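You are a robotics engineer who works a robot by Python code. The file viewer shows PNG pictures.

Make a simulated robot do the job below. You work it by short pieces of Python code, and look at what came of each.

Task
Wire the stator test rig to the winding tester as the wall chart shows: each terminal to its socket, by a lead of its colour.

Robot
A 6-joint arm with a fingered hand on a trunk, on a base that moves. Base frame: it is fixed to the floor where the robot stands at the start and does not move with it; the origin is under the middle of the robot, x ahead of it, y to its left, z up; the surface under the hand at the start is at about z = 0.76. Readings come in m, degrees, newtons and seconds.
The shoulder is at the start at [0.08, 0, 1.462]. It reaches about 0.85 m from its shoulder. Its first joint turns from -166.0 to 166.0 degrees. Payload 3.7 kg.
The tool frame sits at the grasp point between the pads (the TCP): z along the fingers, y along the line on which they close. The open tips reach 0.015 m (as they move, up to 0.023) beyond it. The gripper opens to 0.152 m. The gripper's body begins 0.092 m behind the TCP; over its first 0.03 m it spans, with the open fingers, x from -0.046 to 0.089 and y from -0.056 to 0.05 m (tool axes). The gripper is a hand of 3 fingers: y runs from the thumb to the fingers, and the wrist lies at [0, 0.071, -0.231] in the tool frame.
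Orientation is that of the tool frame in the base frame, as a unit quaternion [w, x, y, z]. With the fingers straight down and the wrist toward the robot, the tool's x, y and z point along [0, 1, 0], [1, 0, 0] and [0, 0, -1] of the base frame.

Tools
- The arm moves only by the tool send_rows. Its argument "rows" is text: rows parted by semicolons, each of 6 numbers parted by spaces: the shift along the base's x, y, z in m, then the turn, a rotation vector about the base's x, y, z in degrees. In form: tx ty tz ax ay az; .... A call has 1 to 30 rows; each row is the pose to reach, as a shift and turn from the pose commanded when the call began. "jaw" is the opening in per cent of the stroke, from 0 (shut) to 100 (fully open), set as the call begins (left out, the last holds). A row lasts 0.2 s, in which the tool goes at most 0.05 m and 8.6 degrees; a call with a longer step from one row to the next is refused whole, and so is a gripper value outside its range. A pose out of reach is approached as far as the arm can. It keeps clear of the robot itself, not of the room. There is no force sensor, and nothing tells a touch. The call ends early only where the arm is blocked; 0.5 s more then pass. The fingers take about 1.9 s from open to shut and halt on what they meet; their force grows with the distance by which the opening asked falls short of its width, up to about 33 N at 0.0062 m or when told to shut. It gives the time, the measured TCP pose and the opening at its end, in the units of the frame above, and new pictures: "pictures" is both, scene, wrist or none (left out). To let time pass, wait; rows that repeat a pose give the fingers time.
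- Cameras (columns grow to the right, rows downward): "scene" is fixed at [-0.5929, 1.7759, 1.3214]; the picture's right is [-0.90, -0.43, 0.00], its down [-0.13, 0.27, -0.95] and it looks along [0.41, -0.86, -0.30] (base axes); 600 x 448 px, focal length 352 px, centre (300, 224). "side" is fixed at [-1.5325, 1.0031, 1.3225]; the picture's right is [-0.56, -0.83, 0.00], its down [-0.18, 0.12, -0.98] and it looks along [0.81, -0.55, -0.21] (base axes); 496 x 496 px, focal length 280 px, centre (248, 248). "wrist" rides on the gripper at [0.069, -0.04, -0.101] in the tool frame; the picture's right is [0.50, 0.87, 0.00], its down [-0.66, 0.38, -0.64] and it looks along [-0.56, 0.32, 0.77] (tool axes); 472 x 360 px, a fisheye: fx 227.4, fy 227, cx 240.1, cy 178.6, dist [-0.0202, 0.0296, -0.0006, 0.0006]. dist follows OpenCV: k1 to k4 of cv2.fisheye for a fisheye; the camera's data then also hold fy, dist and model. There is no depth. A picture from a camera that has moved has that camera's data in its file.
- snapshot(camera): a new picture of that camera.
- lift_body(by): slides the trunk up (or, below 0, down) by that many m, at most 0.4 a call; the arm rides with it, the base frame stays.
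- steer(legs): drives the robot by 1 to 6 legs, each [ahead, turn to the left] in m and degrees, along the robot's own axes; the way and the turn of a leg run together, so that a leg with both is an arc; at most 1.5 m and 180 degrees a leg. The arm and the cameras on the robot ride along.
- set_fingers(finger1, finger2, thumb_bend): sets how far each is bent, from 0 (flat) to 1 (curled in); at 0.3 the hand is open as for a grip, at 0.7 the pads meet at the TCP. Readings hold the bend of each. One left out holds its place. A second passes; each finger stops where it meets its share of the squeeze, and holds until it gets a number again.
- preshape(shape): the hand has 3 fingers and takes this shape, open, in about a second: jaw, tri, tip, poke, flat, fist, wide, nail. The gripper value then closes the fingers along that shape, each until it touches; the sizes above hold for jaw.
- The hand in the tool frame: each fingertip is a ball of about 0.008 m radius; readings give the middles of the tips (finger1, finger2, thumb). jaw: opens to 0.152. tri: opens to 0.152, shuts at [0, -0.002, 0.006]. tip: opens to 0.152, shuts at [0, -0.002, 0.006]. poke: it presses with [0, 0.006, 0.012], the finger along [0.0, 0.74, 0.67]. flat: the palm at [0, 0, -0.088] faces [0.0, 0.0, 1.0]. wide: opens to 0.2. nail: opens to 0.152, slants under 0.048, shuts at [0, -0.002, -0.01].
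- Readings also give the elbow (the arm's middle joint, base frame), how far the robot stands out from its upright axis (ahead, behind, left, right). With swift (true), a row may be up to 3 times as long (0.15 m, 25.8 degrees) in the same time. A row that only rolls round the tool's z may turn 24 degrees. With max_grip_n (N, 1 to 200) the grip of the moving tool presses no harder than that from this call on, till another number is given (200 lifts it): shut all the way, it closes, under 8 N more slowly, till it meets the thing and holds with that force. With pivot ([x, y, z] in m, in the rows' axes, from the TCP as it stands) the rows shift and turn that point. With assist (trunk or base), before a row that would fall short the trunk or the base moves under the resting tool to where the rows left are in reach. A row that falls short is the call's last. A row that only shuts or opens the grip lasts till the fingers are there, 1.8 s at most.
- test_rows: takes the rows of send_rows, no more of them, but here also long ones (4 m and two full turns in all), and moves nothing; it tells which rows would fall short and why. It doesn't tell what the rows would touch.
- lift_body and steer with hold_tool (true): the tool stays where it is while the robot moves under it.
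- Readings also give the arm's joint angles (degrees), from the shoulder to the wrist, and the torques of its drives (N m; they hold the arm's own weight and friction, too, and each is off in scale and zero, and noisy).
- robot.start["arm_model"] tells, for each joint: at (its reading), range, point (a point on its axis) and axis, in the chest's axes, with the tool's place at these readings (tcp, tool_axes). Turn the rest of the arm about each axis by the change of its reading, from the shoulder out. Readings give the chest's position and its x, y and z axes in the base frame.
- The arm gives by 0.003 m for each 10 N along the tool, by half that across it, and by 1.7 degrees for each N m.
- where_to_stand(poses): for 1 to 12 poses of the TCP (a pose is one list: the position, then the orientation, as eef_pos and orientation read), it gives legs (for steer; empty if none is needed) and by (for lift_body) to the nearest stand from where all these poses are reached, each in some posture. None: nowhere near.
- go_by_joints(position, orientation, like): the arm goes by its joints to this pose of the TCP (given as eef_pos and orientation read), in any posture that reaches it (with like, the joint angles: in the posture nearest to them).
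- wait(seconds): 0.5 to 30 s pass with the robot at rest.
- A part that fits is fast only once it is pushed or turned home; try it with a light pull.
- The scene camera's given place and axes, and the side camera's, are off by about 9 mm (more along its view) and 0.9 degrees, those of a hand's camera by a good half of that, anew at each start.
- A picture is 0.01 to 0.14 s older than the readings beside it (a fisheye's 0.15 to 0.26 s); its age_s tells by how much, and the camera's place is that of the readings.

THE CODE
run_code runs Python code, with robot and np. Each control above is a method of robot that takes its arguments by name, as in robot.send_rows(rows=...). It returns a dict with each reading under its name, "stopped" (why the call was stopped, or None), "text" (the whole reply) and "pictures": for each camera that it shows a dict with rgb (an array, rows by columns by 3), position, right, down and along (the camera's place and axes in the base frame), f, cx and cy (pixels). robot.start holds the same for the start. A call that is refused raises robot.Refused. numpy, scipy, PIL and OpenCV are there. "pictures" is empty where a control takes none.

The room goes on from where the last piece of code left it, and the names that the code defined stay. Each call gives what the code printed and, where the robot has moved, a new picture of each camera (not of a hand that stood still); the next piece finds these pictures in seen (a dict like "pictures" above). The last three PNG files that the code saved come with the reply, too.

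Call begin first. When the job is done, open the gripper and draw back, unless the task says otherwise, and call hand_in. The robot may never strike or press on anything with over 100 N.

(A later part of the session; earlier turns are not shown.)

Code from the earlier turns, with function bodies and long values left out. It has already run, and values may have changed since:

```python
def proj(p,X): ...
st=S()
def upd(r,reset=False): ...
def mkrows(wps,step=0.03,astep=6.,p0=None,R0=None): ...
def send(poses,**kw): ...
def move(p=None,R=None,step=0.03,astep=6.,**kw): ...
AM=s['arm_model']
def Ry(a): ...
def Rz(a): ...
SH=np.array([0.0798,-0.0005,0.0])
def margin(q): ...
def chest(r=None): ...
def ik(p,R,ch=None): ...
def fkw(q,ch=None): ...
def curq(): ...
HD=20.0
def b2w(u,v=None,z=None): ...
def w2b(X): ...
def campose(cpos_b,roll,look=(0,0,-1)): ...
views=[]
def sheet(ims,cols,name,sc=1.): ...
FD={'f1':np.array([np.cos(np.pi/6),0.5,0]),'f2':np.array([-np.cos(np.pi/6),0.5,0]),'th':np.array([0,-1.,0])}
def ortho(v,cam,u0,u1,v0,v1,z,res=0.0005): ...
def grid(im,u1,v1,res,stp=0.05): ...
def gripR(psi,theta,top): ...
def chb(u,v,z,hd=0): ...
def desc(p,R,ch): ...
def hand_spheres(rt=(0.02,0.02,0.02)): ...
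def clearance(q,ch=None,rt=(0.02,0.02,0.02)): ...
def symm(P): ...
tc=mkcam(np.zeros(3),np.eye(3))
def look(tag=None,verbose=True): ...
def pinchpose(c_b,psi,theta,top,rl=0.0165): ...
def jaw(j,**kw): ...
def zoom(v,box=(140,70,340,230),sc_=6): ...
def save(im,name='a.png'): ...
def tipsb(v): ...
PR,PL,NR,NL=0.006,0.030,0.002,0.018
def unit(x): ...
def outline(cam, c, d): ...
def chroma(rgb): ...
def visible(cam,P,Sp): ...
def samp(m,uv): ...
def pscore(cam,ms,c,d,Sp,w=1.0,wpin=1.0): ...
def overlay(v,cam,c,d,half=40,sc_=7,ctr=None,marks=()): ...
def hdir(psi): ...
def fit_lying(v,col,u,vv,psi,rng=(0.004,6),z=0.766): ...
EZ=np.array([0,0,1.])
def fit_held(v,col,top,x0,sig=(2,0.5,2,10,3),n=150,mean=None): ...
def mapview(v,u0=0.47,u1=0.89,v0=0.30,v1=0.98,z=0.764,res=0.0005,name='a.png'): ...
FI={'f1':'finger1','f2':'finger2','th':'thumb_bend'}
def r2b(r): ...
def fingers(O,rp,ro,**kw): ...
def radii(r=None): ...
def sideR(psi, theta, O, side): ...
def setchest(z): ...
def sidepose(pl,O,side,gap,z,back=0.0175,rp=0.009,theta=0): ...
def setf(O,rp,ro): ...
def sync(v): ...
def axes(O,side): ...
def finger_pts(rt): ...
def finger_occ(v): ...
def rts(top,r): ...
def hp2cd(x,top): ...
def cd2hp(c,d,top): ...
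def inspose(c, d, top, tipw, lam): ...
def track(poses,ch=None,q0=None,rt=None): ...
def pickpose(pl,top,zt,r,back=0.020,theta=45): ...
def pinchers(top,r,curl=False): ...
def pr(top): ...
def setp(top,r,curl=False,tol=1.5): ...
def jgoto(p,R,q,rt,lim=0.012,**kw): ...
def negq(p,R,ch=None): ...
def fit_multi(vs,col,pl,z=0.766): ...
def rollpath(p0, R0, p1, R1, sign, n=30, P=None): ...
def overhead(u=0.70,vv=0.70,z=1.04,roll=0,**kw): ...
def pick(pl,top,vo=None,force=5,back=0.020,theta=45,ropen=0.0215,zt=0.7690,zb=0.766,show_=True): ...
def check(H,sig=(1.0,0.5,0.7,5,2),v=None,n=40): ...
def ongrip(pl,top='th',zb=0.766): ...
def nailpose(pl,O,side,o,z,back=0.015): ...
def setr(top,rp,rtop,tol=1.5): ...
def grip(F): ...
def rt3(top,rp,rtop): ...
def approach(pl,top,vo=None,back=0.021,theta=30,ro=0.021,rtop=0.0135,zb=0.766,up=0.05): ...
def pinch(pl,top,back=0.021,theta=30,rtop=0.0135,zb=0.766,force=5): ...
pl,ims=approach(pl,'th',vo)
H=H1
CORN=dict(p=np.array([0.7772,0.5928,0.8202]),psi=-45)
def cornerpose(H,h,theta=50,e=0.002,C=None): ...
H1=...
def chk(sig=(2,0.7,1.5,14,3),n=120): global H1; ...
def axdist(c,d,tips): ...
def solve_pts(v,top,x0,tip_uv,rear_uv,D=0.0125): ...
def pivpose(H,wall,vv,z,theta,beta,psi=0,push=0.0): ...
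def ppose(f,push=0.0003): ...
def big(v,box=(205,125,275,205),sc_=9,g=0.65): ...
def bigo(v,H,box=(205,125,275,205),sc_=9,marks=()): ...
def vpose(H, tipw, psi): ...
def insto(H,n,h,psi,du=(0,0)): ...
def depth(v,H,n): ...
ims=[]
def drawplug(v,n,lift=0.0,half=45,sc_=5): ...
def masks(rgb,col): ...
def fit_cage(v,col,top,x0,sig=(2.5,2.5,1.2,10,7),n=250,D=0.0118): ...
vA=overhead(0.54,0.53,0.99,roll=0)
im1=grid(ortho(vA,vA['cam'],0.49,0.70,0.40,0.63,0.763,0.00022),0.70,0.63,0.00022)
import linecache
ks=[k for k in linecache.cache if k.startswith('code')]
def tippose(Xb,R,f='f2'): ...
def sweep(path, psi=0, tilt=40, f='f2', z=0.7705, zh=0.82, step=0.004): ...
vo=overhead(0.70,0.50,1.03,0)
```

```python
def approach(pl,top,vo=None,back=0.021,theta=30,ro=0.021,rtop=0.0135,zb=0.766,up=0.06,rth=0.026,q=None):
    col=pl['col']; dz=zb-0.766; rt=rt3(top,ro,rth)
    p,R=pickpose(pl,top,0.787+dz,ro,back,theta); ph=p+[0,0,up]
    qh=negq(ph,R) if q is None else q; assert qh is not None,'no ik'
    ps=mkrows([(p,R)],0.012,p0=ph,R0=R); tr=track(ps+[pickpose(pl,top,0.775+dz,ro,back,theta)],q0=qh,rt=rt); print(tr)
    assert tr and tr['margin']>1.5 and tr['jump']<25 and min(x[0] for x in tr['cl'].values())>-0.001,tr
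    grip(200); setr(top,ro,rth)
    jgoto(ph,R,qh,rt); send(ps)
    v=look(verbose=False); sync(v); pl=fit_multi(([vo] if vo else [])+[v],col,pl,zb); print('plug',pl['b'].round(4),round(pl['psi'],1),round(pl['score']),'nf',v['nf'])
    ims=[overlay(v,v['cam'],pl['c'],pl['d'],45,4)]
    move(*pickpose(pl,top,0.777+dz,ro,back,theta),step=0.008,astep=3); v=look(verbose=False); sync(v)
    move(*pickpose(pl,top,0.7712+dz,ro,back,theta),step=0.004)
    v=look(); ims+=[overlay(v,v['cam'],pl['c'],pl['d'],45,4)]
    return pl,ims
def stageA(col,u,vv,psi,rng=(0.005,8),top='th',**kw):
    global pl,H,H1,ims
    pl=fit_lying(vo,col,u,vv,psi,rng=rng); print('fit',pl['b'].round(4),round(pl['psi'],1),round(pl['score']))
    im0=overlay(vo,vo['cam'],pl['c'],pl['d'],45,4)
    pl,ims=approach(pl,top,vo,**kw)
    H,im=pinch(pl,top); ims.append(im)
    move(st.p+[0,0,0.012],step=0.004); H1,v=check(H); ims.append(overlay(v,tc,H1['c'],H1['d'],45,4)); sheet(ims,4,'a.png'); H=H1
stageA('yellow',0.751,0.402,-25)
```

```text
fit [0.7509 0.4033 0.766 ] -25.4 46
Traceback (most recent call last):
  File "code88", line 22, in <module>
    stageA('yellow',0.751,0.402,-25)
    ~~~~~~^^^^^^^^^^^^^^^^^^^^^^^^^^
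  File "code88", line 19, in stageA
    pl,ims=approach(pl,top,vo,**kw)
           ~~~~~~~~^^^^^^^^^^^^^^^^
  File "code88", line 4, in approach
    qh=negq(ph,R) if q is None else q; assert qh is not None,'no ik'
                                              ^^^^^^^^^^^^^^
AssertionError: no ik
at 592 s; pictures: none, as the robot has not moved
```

```python
p,R=pickpose(pl,'th',0.77,0.021,0.021,30)
for cz in (1.15,1.2,1.27,1.32,1.40):
    print('cz',cz,[ (vv,desc(p,R,chb(0.225,vv,cz))) for vv in (0.35,0.5,0.61,0.75)])
print('headings at cz1.27, base .61')
for psi in range(-120,121,15):
    pl_=dict(pl,psi=psi,d=hdir(psi)); p,R=pickpose(pl_,'th',0.77,0.021,0.021,30)
    print(psi,[desc(p,R,chb(0.225,0.61,cz)) for cz in(1.15,1.22,1.32)])
```

```text
cz 1.15 [(0.35, '-50,-75,-139 e120'), (0.5, '-24,-62,-159 e126'), (0.61, '-'), (0.75, '21,-55,160 e104')]
cz 1.2 [(0.35, '-53,-68,-130 e113'), (0.5, '-27,-51,-153 e119 | 152,51,26 e119'), (0.61, '-'), (0.75, '24,-45,155 e97 | -155,45,-24 e97')]
cz 1.27 [(0.35, '-59,-60,-116 e100'), (0.5, '-35,-38,-142 e106 | 144,38,37 e106'), (0.61, '-'), (0.75, '33,-32,144 e84 | -146,32,-35 e84')]
cz 1.32 [(0.35, '-65,-55,-104 e88'), (0.5, '-46,-30,-130 e95 | 133,30,49 e95'), (0.61, '-'), (0.75, '47,-24,128 e71 | -132,24,-51 e71')]
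cz 1.4 [(0.35, '-79,-49,-81 e65 | 100,49,98 e65'), (0.5, '-80,-21,-91 e72 | 99,21,88 e72'), (0.61, '-38,-1,-140 e66 | 141,1,39 e66'), (0.75, '109,-18,62 e40 | -70,18,-117 e40')]
headings at cz1.27, base .61
-120 ['-', '-', '-']
-105 ['-73,-107,-102 e69', '-70,-102,-87 e55', '-']
-90 ['-71,-96,-113 e86', '-70,-92,-100 e74', '-70,-83,-77 e46']
-75 ['-63,-85,-124 e99', '-65,-79,-111 e89', '-70,-71,-90 e65']
-60 ['-51,-74,-136 e110', '-56,-65,-123 e99', '-67,-55,-101 e78']
-45 ['-34,-64,-151 e118', '-39,-52,-140 e107 | 140,52,39 e107', '-56,-37,-117 e86 | 123,37,62 e86']
-30 ['-9,-57,-171 e121', '-11,-42,-168 e110', '-22,-21,-156 e90 | 157,21,23 e90']
-15 ['17,-59,165 e120', '21,-44,158 e110 | -158,44,-21 e110', '37,-25,139 e89 | -142,25,-40 e89']
0 ['40,-67,146 e116', '45,-56,134 e105', '60,-43,111 e84 | -119,43,-68 e84']
15 ['56,-78,132 e107', '59,-70,119 e96', '68,-60,98 e75']
30 ['66,-89,121 e95', '67,-83,108 e84', '71,-75,86 e60']
45 ['72,-100,110 e81', '70,-95,97 e69', '70,-86,71 e36']
60 ['73,-110,98 e63', '68,-105,82 e47', '-']
75 ['-', '-', '-']
90 ['-', '-', '-']
105 ['-', '-', '-']
120 ['-', '-', '-']
at 592 s; pictures: none, as the robot has not moved
```

```python
print(SH, np.round(AM['joints'][0]['axis'],2) if 'joints' in AM else AM.keys())
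def chs(su,sv,z,hd=-90):
    Rb=Rz(HD+hd); return (b2w(su,sv,z)-Rb@np.array([SH[0],SH[1],0]),Rb)
Hn=dict(x=np.array([1.6,-1,23,45,-3.]),top='th'); Hn['c'],Hn['d'],_=hp2cd(Hn['x'],'th')
Hv=dict(x=np.array([2.5,-1.5,23,3,0.]),top='th'); Hv['c'],Hv['d'],_=hp2cd(Hv['x'],'th'); Hv['tip']=Hv['c']+Hv['d']*NL
def feas(pose,su,cz,vs=np.arange(0.1,0.96,0.05)):
    s_=''
    for sv in vs:
        so=[q for q in ik(*pose,chs(su,sv,cz)) if q[5]<0 and margin(q)>5 and q[3]>35 and q[5]<-12]
        s_+=('.' if not so else '+' if so[0][6]>0 else '-')
    return s_
CR_=dict(p=np.array([0.7772,0.283,0.8202]),psi=45); CL_=dict(p=np.array([0.7801,0.7953,0.8099]),psi=-45)
keys={'pickY':pickpose(pl,'th',0.77,0.021,0.021,30),'cornM':cornerpose(Hn,0.003),'cornM-25':cornerpose(Hn,0.003,C=dict(CORN,psi=-25)),'cornR':cornerpose(Hn,0.003,C=CR_),'cornL':cornerpose(Hn,0.003,C=CL_),
 'wall.55':pivpose(Hn,0.7772,0.55,0.8,15,45,-10),'wall.55e':pivpose(Hn,0.7772,0.55,0.8,30,0,-10),'wall.68':pivpose(Hn,0.7801,0.68,0.8,15,45,-10),'wall.35':pivpose(Hn,0.7772,0.35,0.8,15,45,10)}
for n in('G','K','A','E','U2','FE','U1','PE'):
    for a in(-60,60): keys['%s %d'%(n,a)]=insto(Hv,n,-0.018,a)
print(' '*10,'1 2 3 4 5 6 7 8 9  (shoulder v)')
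for k,po in keys.items(): print('%-10s'%k,'  '.join(feas(po,su,cz) for su,cz in((0.32,1.27),(0.32,1.2),(0.38,1.27))))
```

```text
[ 0.0798 -0.0005  0.    ] dict_keys(['at', 'range', 'point', 'axis', 'slides', 'tcp', 'tool_axes'])
           1 2 3 4 5 6 7 8 9  (shoulder v)
pickY      ----------.++++++.  ----------..++++++  ----------.++++++.
cornM      ......------------  .....-------------  .....------------.
cornM-25   ....----------..++  ...-----------.+++  ...----------..+++
cornR      +++++++++.........  ++++++++++........  +++++++++.........
cornL      ..........--------  .........---------  .........---------
wall.55    .---------...+++++  ---------....+++++  ----------..++++++
wall.55e   .---------..++++++  ----------...+++++  ----------..++++++
wall.68    ...---------...+++  ...---------....++  ...---------...+++
wall.35    --...+++++++++....  --....+++++++++...  ---..++++++++++...
G -60      ...--------------.  ...-....---------.  ..--..------------
G 60       .++++++++++++++...  .+++++++++....+...  ++++++++++++..++..
K -60      .--------------...  .-....---------...  --..------------..
K 60       +++++++++++++.....  ++++++++....+.....  ++++++++++..++....
A -60      .....-----------..  .....------------.  ....--------------
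A 60       ....++++++++++....  ...++++++++++++...  ..++++++++++++++..
E -60      ...----------.....  ..------------....  .--------------...
E 60       .++++++++++.......  ++++++++++++......  +++++++++++++.....
U2 -60     ........----------  ........--..------  .......-----------
U2 60      ......++++++++++++  ......+++++++++++.  .....+++++++++++++
FE -60     ......------------  .....--..---------  ....--------------
FE 60      ....+++++++++++++.  ...+++++++++++.+++  ..++++++++++++++++
U1 -60     ..........--------  .........---------  ........----------
U1 60      ........++++++++++  .......+++++++++++  ......++++++++++++
PE -60     .......----------.  ......------------  .....-------------
PE 60      .....++++++++++...  ....++++++++++++..  ...++++++++++++++.
at 592 s; pictures: none, as the robot has not moved
```

```python
def basepos():
    x,y,h=st.r['robot x, y, heading']; b=w2b(np.array([x,y,0.])); cp_,cR_=chest(); s_=w2b(cp_+cR_@SH)
    return dict(u=round(b[0],3),v=round(b[1],3),hd=round(h-HD,1),su=round(s_[0],3),sv=round(s_[1],3),z=round(s_[2],3))
move(st.p+[0,0,0.07])
print(basepos())
r=robot.steer(legs=[[0.085,0]]); upd(r,True); print(r['stopped'],basepos())
r=robot.steer(legs=[[0,89.6]],hold_tool=True); upd(r,True); print(r['stopped'],basepos(),r['joint angles'],w2b(st.p))
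```

```text
{'u': np.float64(0.216), 'v': np.float64(0.608), 'hd': 0.4, 'su': np.float64(0.301), 'sv': np.float64(0.609), 'z': np.float64(1.317)}
None {'u': np.float64(0.307), 'v': np.float64(0.614), 'hd': 0.2, 'su': np.float64(0.384), 'sv': np.float64(0.611), 'z': np.float64(1.316)}
None {'u': np.float64(0.302), 'v': np.float64(0.61), 'hd': 78.1, 'su': np.float64(0.323), 'sv': np.float64(0.687), 'z': np.float64(1.316)} [118.2, 18.3, 0.0, 106.1, 64.8, -92.9, 88.5] [0.78449246 0.50664203 0.9685    ]
at 607 s; pictures: scene, wrist, side
```

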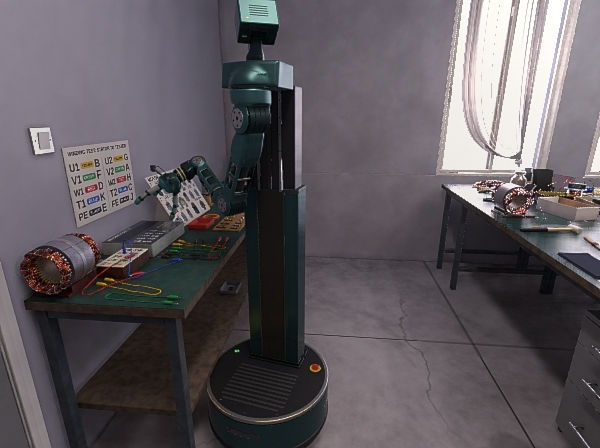

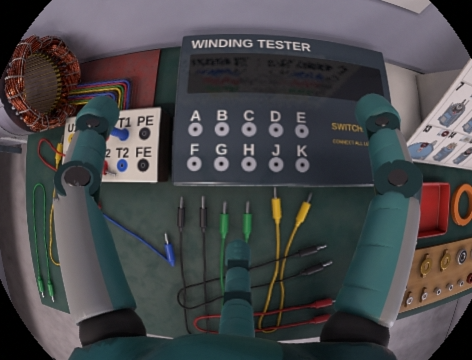

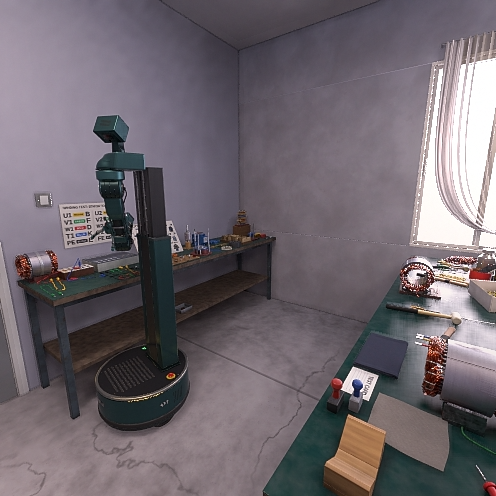

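```python
print(r['text'][:300])
def rail(sv,su=0.315,hold=True,tol=0.012):
    for i in range(4):
        b=basepos(); d=sv-b['sv']
        if abs(d)<tol: break
        # aim so that the shoulder keeps its depth
        want=90-np.clip(np.degrees(np.arctan((su-b['u'])/d)),-4,4) if abs(d)>0.06 else 90
        if abs(want-b['hd'])>2.5:
            r=robot.steer(legs=[[0,float(want-b['hd'])]],hold_tool=hold); upd(r,True)
        r=robot.steer(legs=[[float(sv-basepos()['sv']),0]],hold_tool=hold); upd(r,True)
        if r['stopped']: print(r['text']); break
    print('base',{k:float(x) for k,x in basepos().items()})
r=robot.steer(legs=[[0,12]],hold_tool=True); upd(r,True); print(r['stopped'],basepos())
rail(0.51); print(w2b(st.p))
setchest(1.27); v=look(); sync(v)
```

```text
t: 606.6
eef_pos: [0.5639, 0.7444, 0.9685]
orientation: [-0.145, 0.935, -0.077, 0.314]
gripper_width: 0.1517
shape: jaw
bend: [0.3, 0.3, 0.3]
fingertips: [[0.0737, 0.042, 0.007], [-0.0728, 0.0415, 0.006], [-0.0003, -0.085, 0.0056]]
joint angles: [118.2, 18.3, 0.0, 106.1, 64.8, -92.9, 88.5]
joint tor
None {'u': np.float64(0.304), 'v': np.float64(0.611), 'hd': 86.5, 'su': np.float64(0.311), 'sv': np.float64(0.689), 'z': np.float64(1.316)}
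base {'u': 0.297, 'v': 0.433, 'hd': 87.0, 'su': 0.301, 'sv': 0.512, 'z': 1.316}
[0.78397978 0.50640296 0.9696    ]
loc n=28 med px 0.03 true-cmd mm [-0.2 -0.5  0.3] deg [ 0.01 -0.02  0.08] true-read [-0.2 -0.5  0.8]
at 616 s; pictures: scene, wrist, side
```

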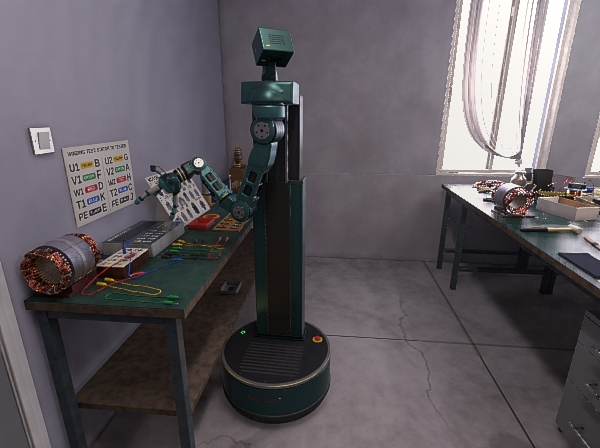

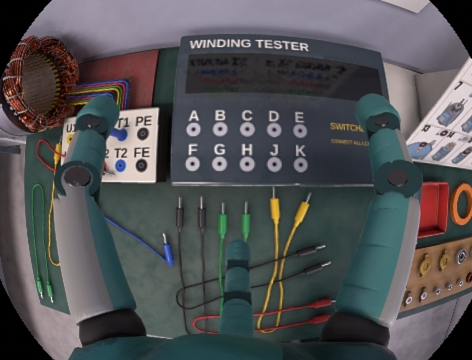

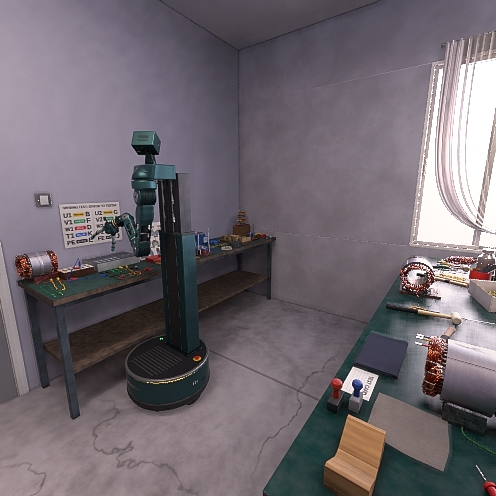

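```python
def lowest(q0,q1,rt,n=16):
    S_=hand_spheres(rt); zs=[]
    for i in range(n+1):
        p,R=fkw(np.array(q0)+(np.array(q1)-np.array(q0))*i/n); zs.append(((S_[:,:3]@R.T+p)[:,2]-S_[:,3]).min())
    return np.round(zs,3)
p,R=pickpose(pl,'th',0.787,0.021,0.021,30); q=negq(p+[0,0,0.12],R); print(q.round(),lowest(curq(),q,rt3('th',0.021,0.026)))
stageA('yellow',0.751,0.402,-25,up=0.12)
```

```text
[  93.    4.    0.  128.  -21.  -65. -164.] [0.939 0.95  0.969 0.991 1.005 1.006 1.006 0.999 0.974 0.954 0.939 0.932
 0.933 0.921 0.903 0.896 0.898]
fit [0.7509 0.4033 0.766 ] -25.4 46
{'margin': np.float64(9.4), 'jump': np.float64(2.6), 'q': array([  93.,   -4.,    0.,  106.,  -32.,  -38., -147.]), 'cl': {'arm': (0.132, 'table'), 'fing': (0.003, 'tester'), 'body': (0.073, 'tester')}}
plug [0.7514 0.4027 0.766 ] -25.1 76 nf 5
loc n=3 med px 0.08 true-cmd mm [-1.  -0.2  1.2] deg [ 0.17 -0.12 -0.65] true-read [-0.7 -0.6 -0.1]
[(16.0, 5.5), (16.3, 6.5), (15.8, 7.4)]
[(14.3, 6.9), (13.4, 7.9), (15.8, 7.4)]
loc n=4 med px 0.06 true-cmd mm [-1.   0.1  1.5] deg [ 0.03 -0.11 -0.55] true-read [ 0.6  0.3 -0.3]
grip [-5.7  3.  22.  59.9 -3.5] 28
t 640.7 [-5.7  3.  22.2 56.6 -2.7] 30 [(14.9, 7.2), (13.4, 7.9), (15.8, 7.4)]
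at 641 s; pictures: scene, wrist, side, a.png
```

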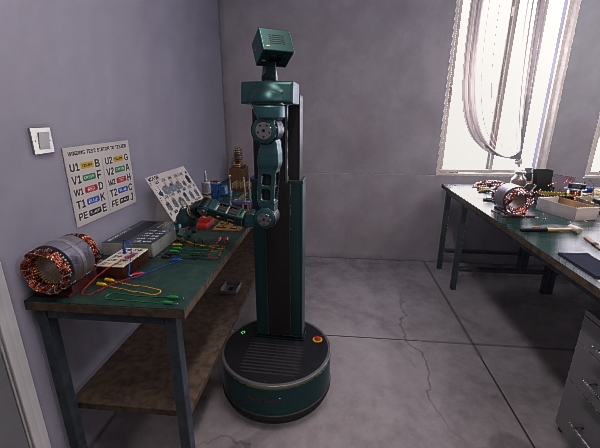

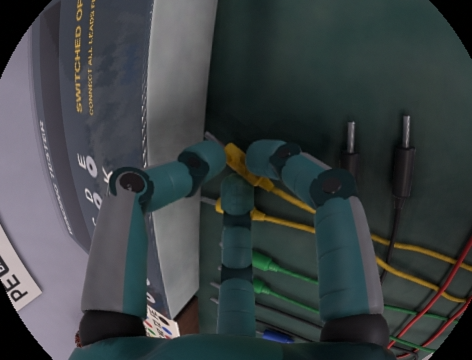

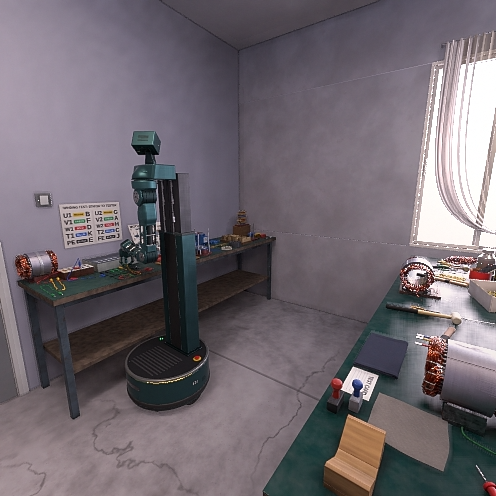

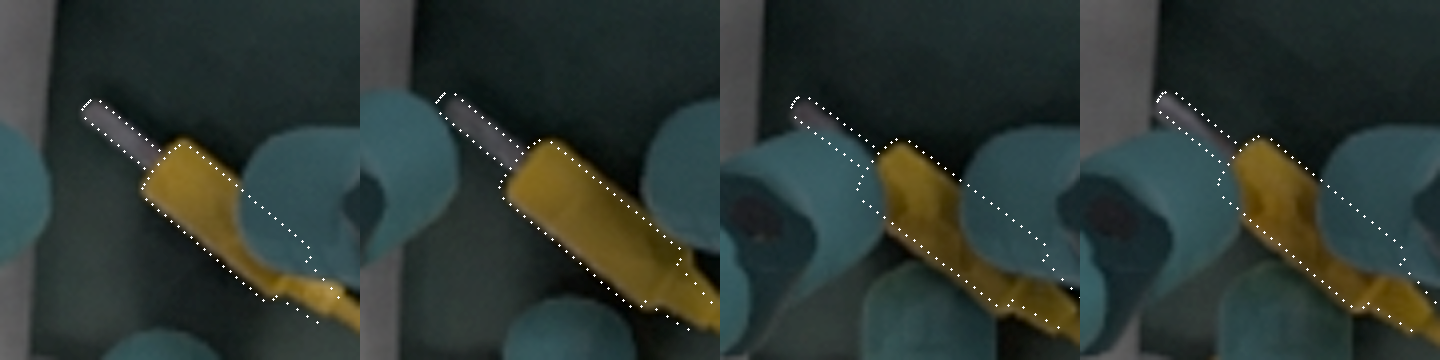

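```python
def sync(v): st.p=v['p'].copy(); st.R=v['R'].copy()
move(st.p-[0,0,0.012],step=0.003)
grip(200); setr('th',0.020,0.02); v=look(); sync(v)
pl=fit_multi([v],'yellow',pl); print(pl['b'],pl['psi']); ims=[overlay(v,v['cam'],pl['c'],pl['d'],45,4)]
move(*pickpose(pl,'th',0.7708,0.020,0.021,30),step=0.004); v=look(); sync(v)
def pinch(pl,top,back=0.021,theta=30,rtop=0.0135,zb=0.766,force=5,zt=0.7697):
    dz=zb-0.766
    st.r=robot.set_fingers(**{FI[f]:float(r2b((rtop+0.001 if f==top else 0.016)-0.0006)) for f in FD})
    v=look(verbose=False); sync(v)
    move(*pickpose(pl,top,zt+dz,0.0145,back,theta),max_grip_n=force)
    pinchers(top,0.007); st.r=robot.wait(seconds=0.5); print(radii())
    return ongrip(pl,top,zb)
H,im=pinch(pl,'th'); ims.append(im); print(tipsb(views[-1]))
move(st.p+[0,0,0.012],step=0.004); H,v=check(H); ims.append(overlay(v,tc,H['c'],H['d'],45,4)); sheet(ims,3,'a.png')
```

```text
loc n=5 med px 0.05 true-cmd mm [-1.3  0.1  2.4] deg [-0.08  0.08 -0.51] true-read [-0.4 -0.8  0.5]
[0.75037451 0.39769441 0.766     ] -23.257494425344643
loc n=4 med px 0.03 true-cmd mm [ 0.2  0.6 -1.4] deg [-0.08 -0.08 -0.07] true-read [ 0.3 -0.5  0.5]
[(12.8, 7.1), (15.1, 5.9), (16.2, 5.9)]
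loc n=4 med px 0.04 true-cmd mm [-0.6 -0.1  1.4] deg [-0.07 -0.14 -0.01] true-read [ 0.9  0.1 -0.3]
grip [-5.5  0.4 22.7 59.8 -6.3] 17
[[0.7267 0.3953 0.7706]
 [0.7343 0.4181 0.7708]
 [0.7486 0.3984 0.783 ]]
t 656.4 [-7.8  1.7 22.9 50.6 -3.8] 17 [(11.3, 7.6), (13.8, 6.9), (16.2, 5.9)]
at 656 s; pictures: scene, wrist, side, a.png
```

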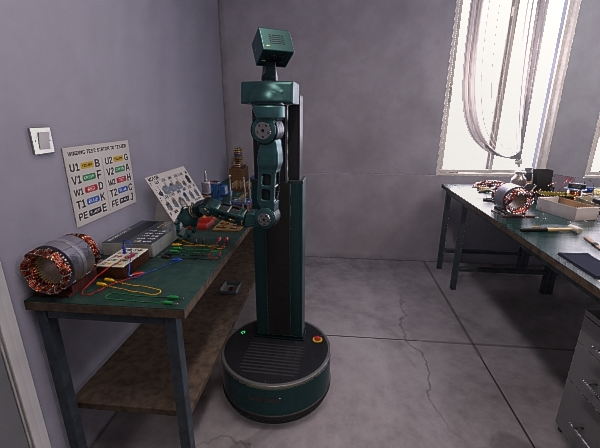

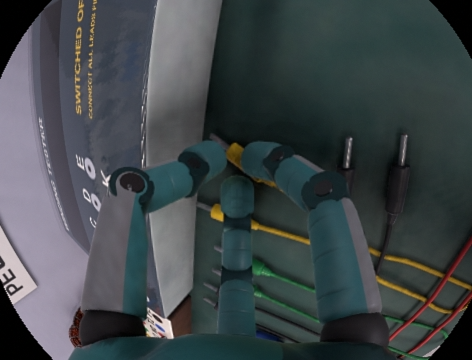

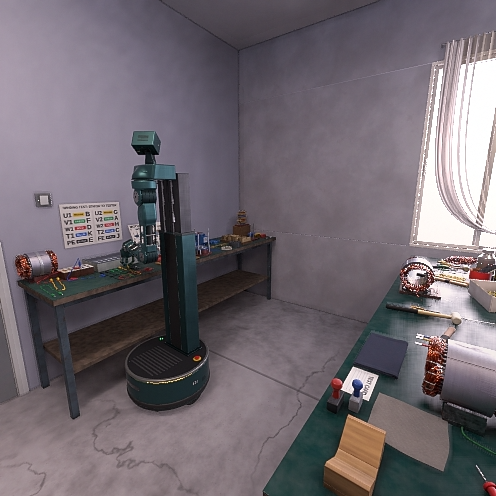

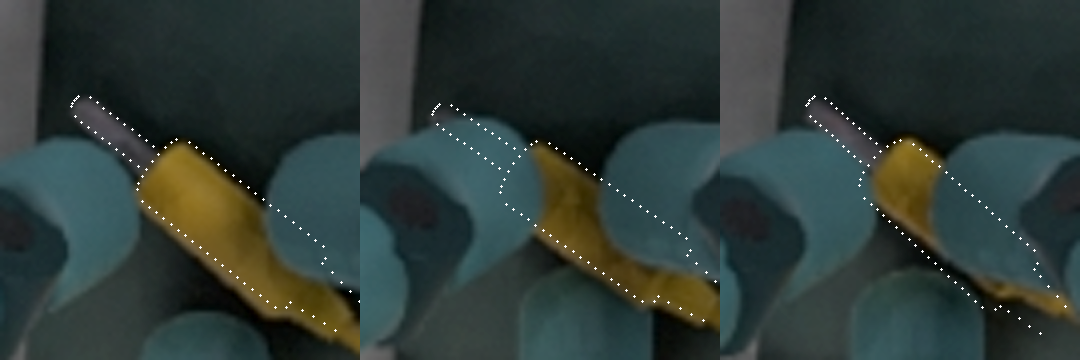

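```python
st.r=robot.wait(seconds=0.5); print(radii())
grip(200); setr('th',0.021,0.022); v=look(); sync(v)
pl=fit_multi([v],'yellow',pl); print(pl['b'],pl['psi'],pl['score']); ims=[overlay(v,v['cam'],pl['c'],pl['d'],45,4)]
move(*pickpose(pl,'th',0.775,0.020,0.021,30),step=0.004); v=look(); 
move(*pickpose(pl,'th',0.7725,0.020,0.021,30),step=0.004); v=look(); 
pl=fit_multi([v],'yellow',pl); print(pl['b'],pl['psi'],pl['score']); ims+=[overlay(v,v['cam'],pl['c'],pl['d'],45,4)]
sync(v)
st.r=robot.set_fingers(**{FI[f]:float(r2b((0.016 if f=='th' else 0.0165)-0.0006)) for f in FD})
for z in (0.771,0.770,0.769,0.768):
    move(*pickpose(pl,'th',z,0.0145,0.021,30),max_grip_n=5); v=look(); print(z,st.r['joint torques'][:4])
pinchers('th',0.007); st.r=robot.wait(seconds=0.5); print(radii())
for i in range(5):
    move(st.p+[0,0,0.0006]); v=look(); print(radii(),st.r['joint torques'][:4])
H,im=ongrip(pl); ims.append(im)
move(st.p+[0,0,0.010],step=0.003); H,v=check(H,sig=(2,1,1,6,3)); ims.append(overlay(v,tc,H['c'],H['d'],45,4)); sheet(ims,4,'a.png')
```

```text
[(11.3, 7.6), (13.8, 6.9), (16.2, 5.9)]
loc n=3 med px 0.03 true-cmd mm [-0.8 -1.2  0.1] deg [-0.05 -0.18 -0.01] true-read [ 0.3 -0.6  0.4]
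[0.75142779 0.39725138 0.766     ] -17.720797935862272 37.5986328125
loc n=4 med px 0.08 true-cmd mm [-0.6  0.3  0.3] deg [ 0.16  0.36 -0.18] true-read [-0.2 -1.1  0.5]
loc n=4 med px 0.06 true-cmd mm [0.8 0.4 0.6] deg [ 0.29  0.31 -0.15] true-read [ 0.5 -1.3  0.7]
[0.75127854 0.39703203 0.766     ] -18.18585945750693 42.17017364501953
loc n=5 med px 0.05 true-cmd mm [0.5 0.5 0.1] deg [-0.28  0.19  0.33] true-read [0.5 1.  0.2]
0.771 [1.24, 5.22, -0.65, 4.24]
loc n=5 med px 0.05 true-cmd mm [0.1 0.5 1. ] deg [-0.2   0.24  0.33] true-read [0.3 0.9 0.3]
0.77 [1.44, 4.63, -0.72, 4.03]
loc n=5 med px 0.05 true-cmd mm [0.  0.4 1.9] deg [-0.26  0.11  0.33] true-read [0.3 0.9 0.1]
0.769 [1.07, 3.5, -0.93, 3.8]
loc n=5 med px 0.03 true-cmd mm [0.  0.5 3. ] deg [-0.36  0.01  0.37] true-read [0.4 0.9 0.3]
0.768 [1.18, 3.18, -0.55, 3.37]
[(14.0, 5.5), (15.2, 5.3), (16.1, 6.0)]
loc n=4 med px 0.02 true-cmd mm [-0.1  1.2  1.4] deg [-0.2  -0.02  0.27] true-read [0.4 0.4 0.3]
[(14.0, 5.5), (15.2, 5.3), (16.1, 6.0)] [2.25, 3.69, -0.5, 3.72]
loc n=4 med px 0.03 true-cmd mm [-0.1  1.2  0.8] deg [-0.2  -0.02  0.27] true-read [0.4 0.4 0.4]
[(14.0, 5.5), (15.2, 5.3), (16.1, 6.0)] [1.65, 3.36, -0.55, 3.05]
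loc n=4 med px 0.05 true-cmd mm [-0.2  0.7  0.4] deg [-0.2  -0.01  0.26] true-read [1.5 0.1 0.1]
[(14.0, 5.5), (15.9, 5.9), (16.1, 6.0)] [1.59, 4.3, -1.02, 4.88]
loc n=4 med px 0.04 true-cmd mm [-0.2  0.5 -0.1] deg [-0.2  -0.    0.25] true-read [ 1.4 -0.   0.1]
[(12.0, 6.3), (15.9, 5.9), (16.1, 6.0)] [1.66, 4.44, -0.21, 4.61]
loc n=5 med px 0.04 true-cmd mm [-0.5  0.1 -0.1] deg [-0.28  0.19  0.32] true-read [ 1.4 -0.3  0.5]
[(12.5, 7.0), (15.9, 5.9), (16.1, 6.0)] [1.25, 5.2, -0.74, 4.63]
loc n=5 med px 0.04 true-cmd mm [-0.5  0.1 -0. ] deg [-0.28  0.19  0.32] true-read [ 1.4 -0.3  0.5]
grip [-5.3 -0.4 22.5 60.1 -1.5] 22
t 676.7 [-9.   0.4 21.5 52.6 -2.1] 22 [(9.3, 7.3), (18.2, 7.1), (16.1, 6.0)]
at 677 s; pictures: scene, wrist, side, a.png
```

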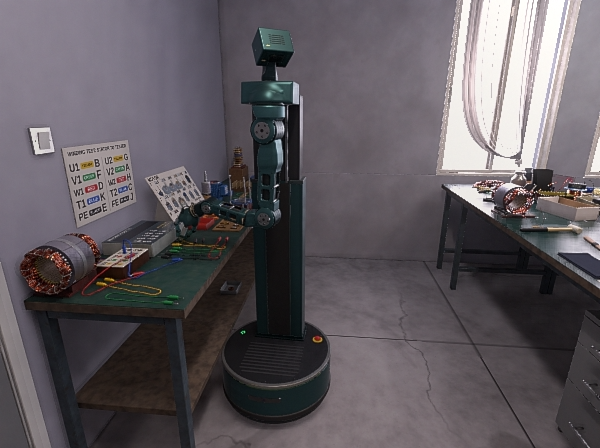

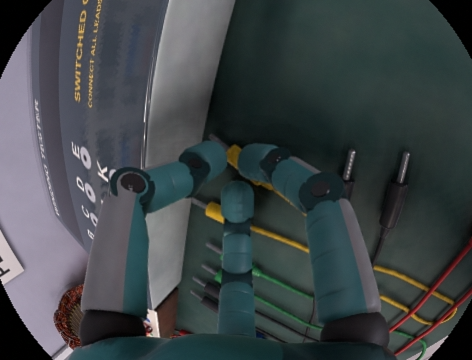

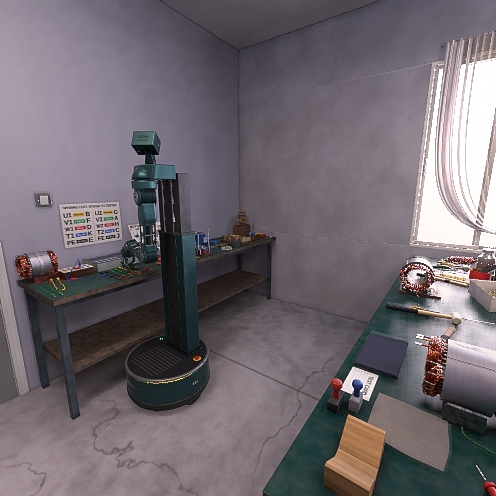

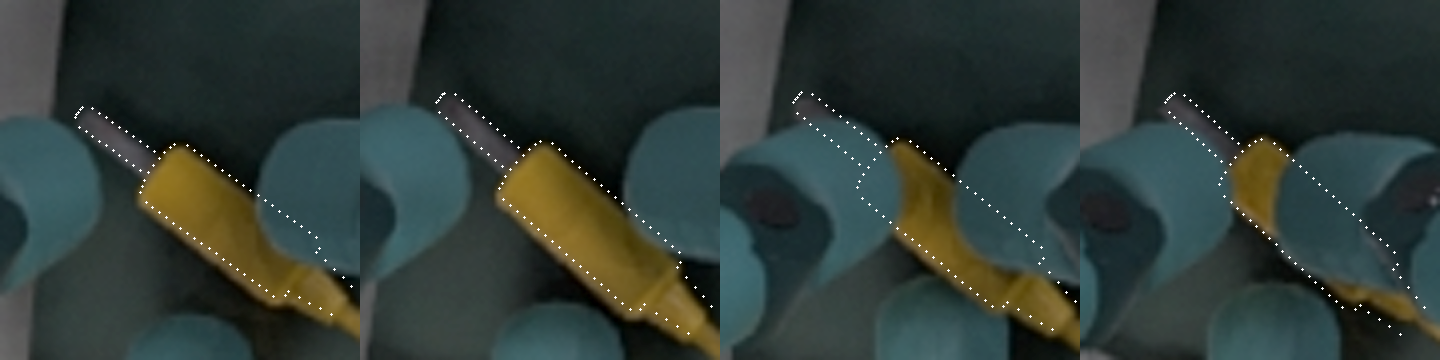

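```python
def pinch(pl,top,back=0.021,theta=30,rtop=0.0145,zb=0.766,force=5,gap=0.0004):
    dz=zb-0.766
    st.r=robot.set_fingers(**{FI[f]:float(r2b((rtop+0.001 if f==top else 0.0165)-0.0006)) for f in FD})
    v=look(verbose=False); sync(v); zc=None
    for z in (0.7712,0.7702,0.7692,0.7682):
        move(*pickpose(pl,top,z+dz,0.0145,back,theta),max_grip_n=force); v=look(verbose=False); lag=(v['p']-v['cp'])[2]
        if lag>0.0009: zc=z+lag; break
    print('touch at',None if zc is None else round(zc,4),'nf',v['nf'])
    z=(zc or z)+gap; move(*pickpose(pl,top,z+dz,0.0145,back,theta)); v=look(verbose=False); print('lag',(w2b(v['p']-v['cp'])*1000).round(1),radii())
    pinchers(top,0.007); st.r=robot.wait(seconds=0.5); print(radii())
    return ongrip(pl,top,zb)
def repinch(back=0.021,**kw):
    global pl,H,ims
    grip(200); setr('th',0.021,0.022); v=look(); sync(v)
    pl=fit_multi([v],pl['col'],pl); print(pl['b'].round(4),round(pl['psi'],1),round(pl['score'])); ims=[overlay(v,v['cam'],pl['c'],pl['d'],45,4)]
    move(*pickpose(pl,'th',0.776,0.020,back,30),step=0.004,astep=3); v=look(verbose=False); sync(v)
    move(*pickpose(pl,'th',0.7725,0.020,back,30),step=0.004); v=look(); 
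    pl=fit_multi([v],pl['col'],pl); print(pl['b'].round(4),round(pl['psi'],1),round(pl['score'])); ims+=[overlay(v,v['cam'],pl['c'],pl['d'],45,4)]
    H,im=pinch(pl,'th',back=back,**kw); ims.append(zoom(views[-1],(190,120,280,210),4))
    move(st.p+[0,0,0.012],step=0.004); H,v=check(H,sig=(2,1,1,6,3)); ims.append(zoom(v,(190,120,280,210),4)); sheet(ims,4,'a.png')
repinch()
```

```text
loc n=3 med px 0.03 true-cmd mm [ 0.   0.1 -1. ] deg [-0.23  0.06  0.34] true-read [-0.1  0.6  0.8]
[0.7519 0.3986 0.766 ] -15.0 40
loc n=4 med px 0.03 true-cmd mm [0.5 2.3 2.4] deg [-0.21 -0.34 -1.46] true-read [ 0.5 -0.6  1.1]
[0.7527 0.3997 0.766 ] -19.5 37
touch at 0.7704 nf 4
lag [ 0.4 -0.2 -0.1] [(18.4, 6.4), (17.3, 6.0), (16.4, 6.5)]
[(13.3, 6.3), (14.1, 6.8), (16.4, 6.5)]
loc n=5 med px 0.03 true-cmd mm [-0.3 -0.1  0.6] deg [0.22 0.19 0.48] true-read [-0.2 -0.4  0. ]
grip [-5.8  1.3 22.3 60.2 -3.5] 24
t 692.8 [-6.   1.1 22.3 59.  -3.7] 19 [(13.9, 6.7), (14.8, 7.1), (16.4, 6.5)]
at 693 s; pictures: scene, wrist, side, a.png
```

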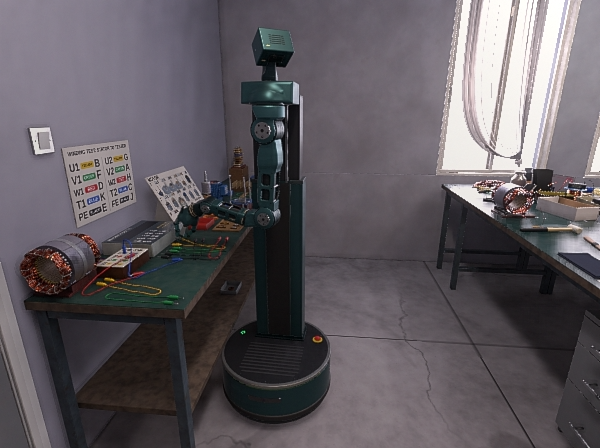

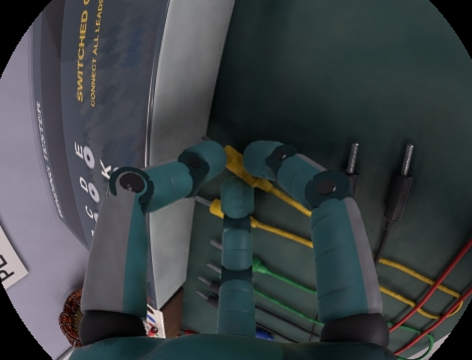

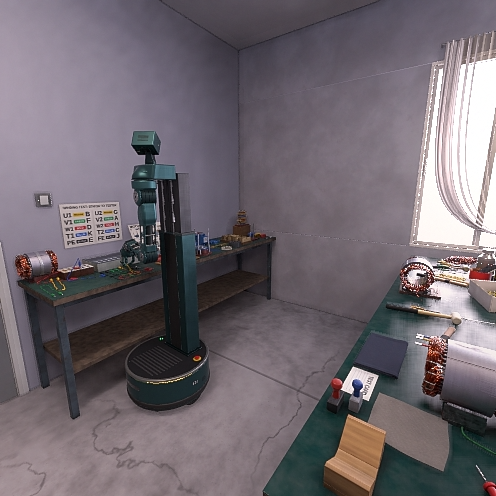

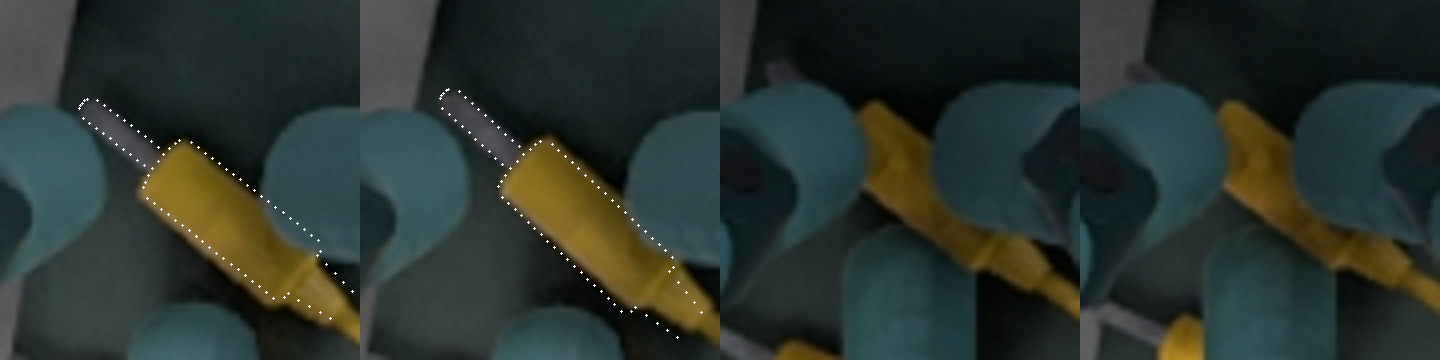

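```python
ZB=(190,120,280,210)
def tocorner(C=None,theta=50,via=None):
    global H,ims
    C=C or CORN
    p,R=cornerpose(H,0.020,theta,C=C)
    up=st.p+b2w(-0.012,0,0); up[2]=p[2]+0.003
    wps=[(up,st.R)]+(via or [])+[(p+[0,0,0.003],R),(p,R)]
    ps=mkrows(wps,0.012,3.); rt=rt3('th',0.014,0.015)
    tr=track(ps+[cornerpose(H,0.0,theta,C=C)],rt=rt); print(len(ps),tr); assert tr and tr['margin']>1.5 and tr['jump']<20
    n=len(ps); ims=[]; k=max(1,int(np.ceil(n/3)))
    for i in range(0,n,k):
        send(ps[i:i+k]); v=look(verbose=False); ims.append(zoom(v,ZB,4)); print(radii())
        if np.mean([x[0] for x in radii()[:2]])<11.8: print('LOST?'); break
    H,v=check(H,sig=(1.5,0.8,1,6,3),v=v); sync(v); print('nf',v['nf'])
    ims.append(overlay(v,tc,H['c'],H['d'],45,4,ctr=(235,165),marks=[proj(v['cam'],b2w(C['p']))])); sheet(ims,4,'a.png')
tocorner()
```

```text
24 {'margin': np.float64(2.7), 'jump': np.float64(7.4), 'q': array([ 50.,  18.,   0.,  73., -90., -82., -90.]), 'cl': {'arm': (0.111, 'table'), 'fing': (0.001, 'rig'), 'body': (0.073, 'rig')}}
[(7.8, 6.1), (12.6, 7.7), (16.4, 6.5)]
LOST?
t 695.4 [-7.3  1.4 21.8 49.4 -3.1] 5 [(7.8, 6.1), (12.6, 7.7), (16.4, 6.5)]
nf 15
at 695 s; pictures: scene, wrist, side, a.png
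```

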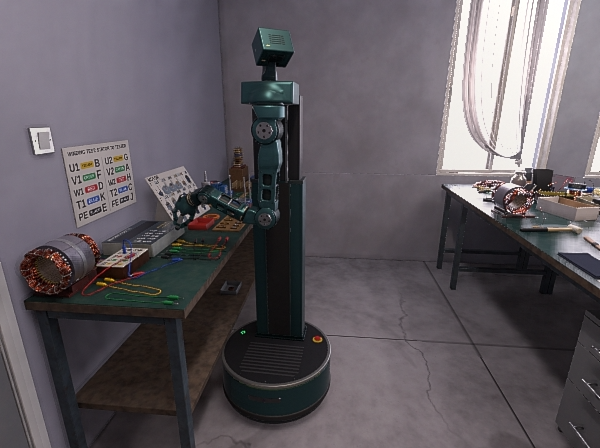

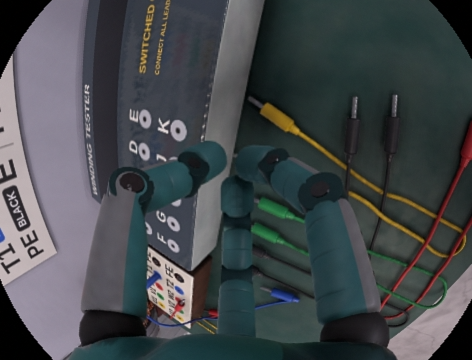

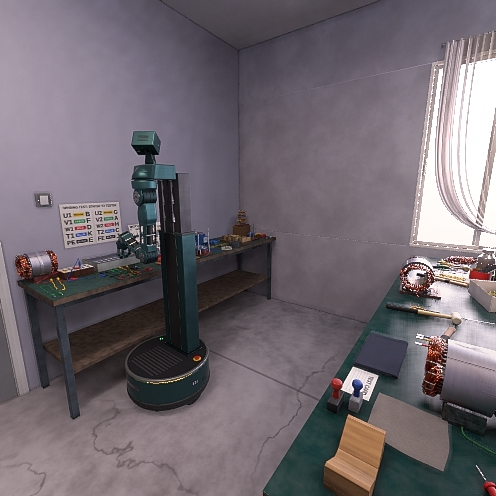

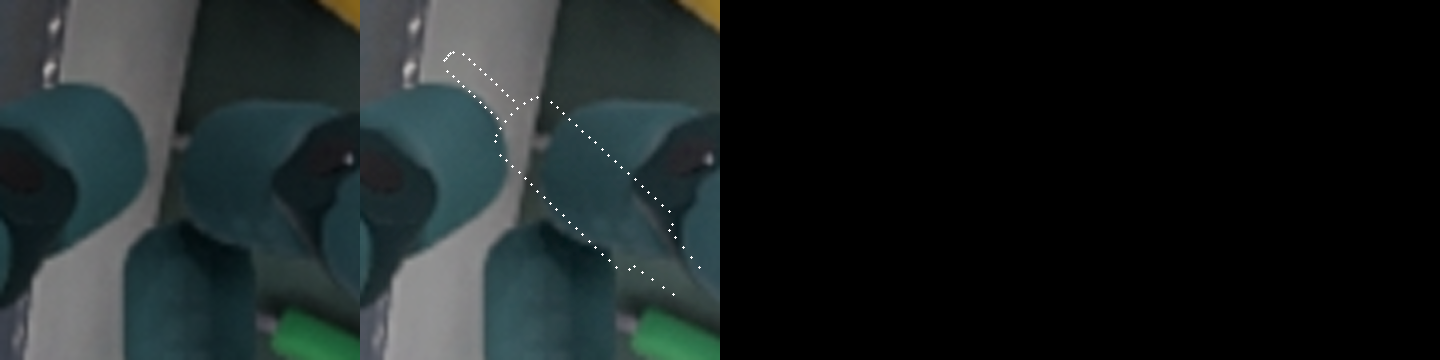

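```python
drops=['yellow Y2 ball plug, <=6 cm to bench']
move(st.p+b2w(-0.02,0,0.07)); jaw(100,max_grip_n=200)
def overh(u,vv,z=1.03,roll=None):
    # overhead view with the wrist roll nearest to the present one
    q0=curq(); c=[]
    for ro in ([roll] if roll is not None else range(-180,180,15)):
        p,R=campose([u,vv,z],ro); q=negq(p,R)
        if q is not None and margin(q)>4: c.append((np.abs(q-q0)[4:].max(),ro,p,R,q))
    _,ro,p,R,q=min(c,key=lambda t:t[0]); lw=lowest(q0,q,(0.084,)*3); assert lw.min()>min(lw[0],lw[-1])-0.03,lw
    jgoto(p,R,q,(0.084,)*3,lim=0.02); v=look(); sync(v); return v
vo=overh(0.71,0.47,1.03); print(vo['q'])
mapview(vo,u0=0.60,u1=0.86,v0=0.30,v1=0.68,res=0.0004)
```

```text
loc n=14 med px 0.04 true-cmd mm [0.1 0.1 0.2] deg [-0.43 -0.25 -0.05] true-read [ 1.5 -0.2 -0.7]
[66.1, 16.2, 0.0, 103.1, -63.5, -87.7, -160.2]
at 700 s; pictures: scene, wrist, side, a.png
```

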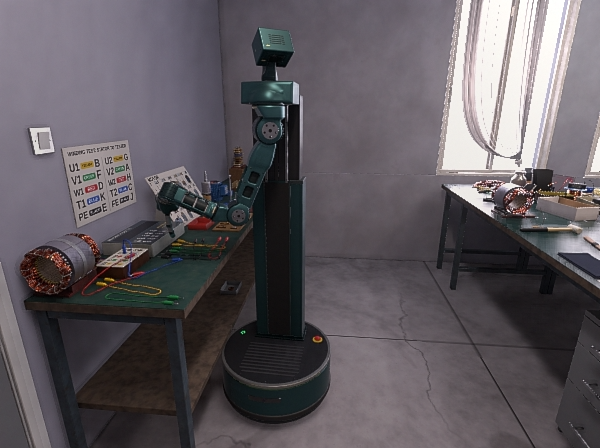

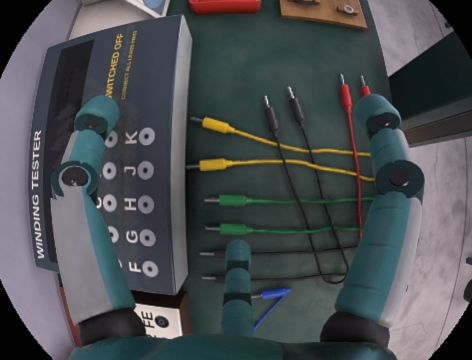

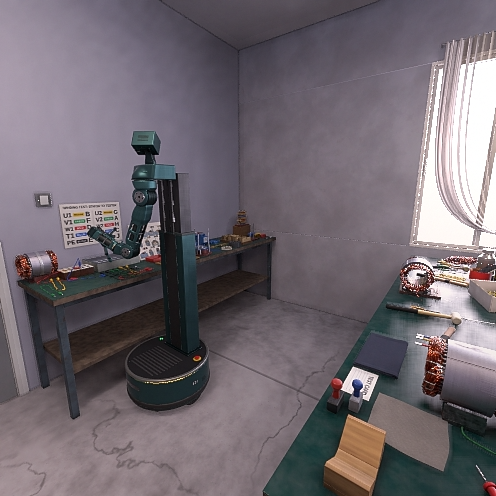

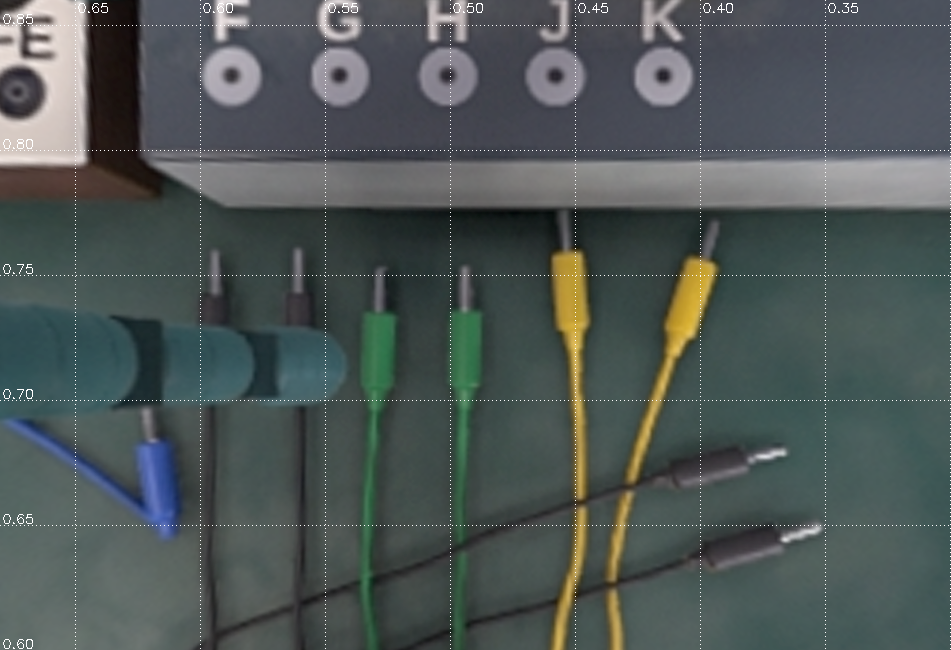

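```python
def rockpose(pl,zp,theta=9,s=0.022,rp=0.014,top='th'):
    # zp: height of the two pinching tips' middles when they stand at radius rp
    R=gripR(pl['psi'],theta,top); G_=pl['c']-pl['d']*(s-0.0018); p=G_-R@(-FD[top]*0.007+EZ*0.006)
    p[2]=zp-(R@(-FD[top]*rp/2+EZ*0.006))[2]; return p,R
for nm,args in dict(G2r=('green',0.735,0.494,0),Y2r=('yellow',0.756,0.40,-18),K2l=('black',0.645,0.368,-76),K2u=('black',0.676,0.382,-79)).items():
    pl_=fit_lying(vo,*args,rng=(0.004,6)); print(nm,pl_['b'].round(4),round(pl_['psi'],1),round(pl_['score']))
    for th in(9,12):
        p,R=rockpose(pl_,0.771,th); q=negq(p,R); print('  ',th,desc(p,R,chest()), None if q is None else clearance(q,rt=rt3('th',0.02,0.026)))
        S_=hand_spheres(rt3('th',0.02,0.026)); W=w2b(S_[18:27,:3]@R.T+p); print('   thumb u+r',(W[:,0]+S_[18:27,3]).round(3),'z',W[:,2].round(3))
```

```text
G2r [0.7354 0.4937 0.766 ] 0.1 52
   9 - None
   thumb u+r [0.756 0.765 0.773 0.776 0.779 0.785 0.775 0.765 0.756] z [0.776 0.784 0.793 0.804 0.815 0.827 0.842 0.859 0.875]
   12 - None
   thumb u+r [0.756 0.764 0.771 0.774 0.777 0.782 0.771 0.76  0.751] z [0.778 0.786 0.795 0.806 0.818 0.829 0.845 0.86  0.876]
Y2r [0.7554 0.3998 0.766 ] -20.0 48
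   9 -6,-60,-171 e99 {'arm': (0.145, 'table'), 'fing': (-0.018, 'tester'), 'body': (0.046, 'tester')}
   thumb u+r [0.776 0.784 0.791 0.794 0.797 0.802 0.793 0.784 0.776] z [0.776 0.784 0.793 0.804 0.815 0.827 0.842 0.859 0.875]
   12 -7,-57,-170 e101 {'arm': (0.144, 'table'), 'fing': (-0.015, 'tester'), 'body': (0.049, 'tester')}
   thumb u+r [0.775 0.783 0.79  0.792 0.795 0.8   0.79  0.78  0.771] z [0.778 0.786 0.795 0.806 0.818 0.829 0.845 0.86  0.876]
K2l [0.6454 0.3699 0.766 ] -74.2 39
   9 -44,-89,-119 e107 {'arm': (0.148, 'table'), 'fing': (0.001, 'table'), 'body': (0.091, 'table')}
   thumb u+r [0.657 0.661 0.664 0.664 0.665 0.668 0.666 0.663 0.661] z [0.776 0.784 0.793 0.804 0.815 0.827 0.842 0.859 0.875]
   12 -48,-88,-117 e107 {'arm': (0.148, 'table'), 'fing': (0.001, 'table'), 'body': (0.09, 'table')}
   thumb u+r [0.657 0.66  0.663 0.664 0.665 0.667 0.665 0.662 0.66 ] z [0.778 0.786 0.795 0.806 0.818 0.829 0.845 0.86  0.876]
K2u [0.6765 0.3833 0.766 ] -76.6 52
   9 -46,-91,-114 e100 {'arm': (0.145, 'table'), 'fing': (0.001, 'table'), 'body': (0.085, 'tester')}
   thumb u+r [0.688 0.691 0.694 0.694 0.695 0.698 0.696 0.693 0.692] z [0.776 0.784 0.793 0.804 0.815 0.827 0.842 0.859 0.875]
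   12 -49,-91,-112 e99 {'arm': (0.143, 'table'), 'fing': (0.001, 'table'), 'body': (0.086, 'tester')}
   thumb u+r [0.688 0.691 0.693 0.694 0.695 0.697 0.695 0.692 0.691] z [0.778 0.786 0.795 0.806 0.818 0.829 0.845 0.86  0.876]
at 700 s; pictures: none, as the robot has not moved
```

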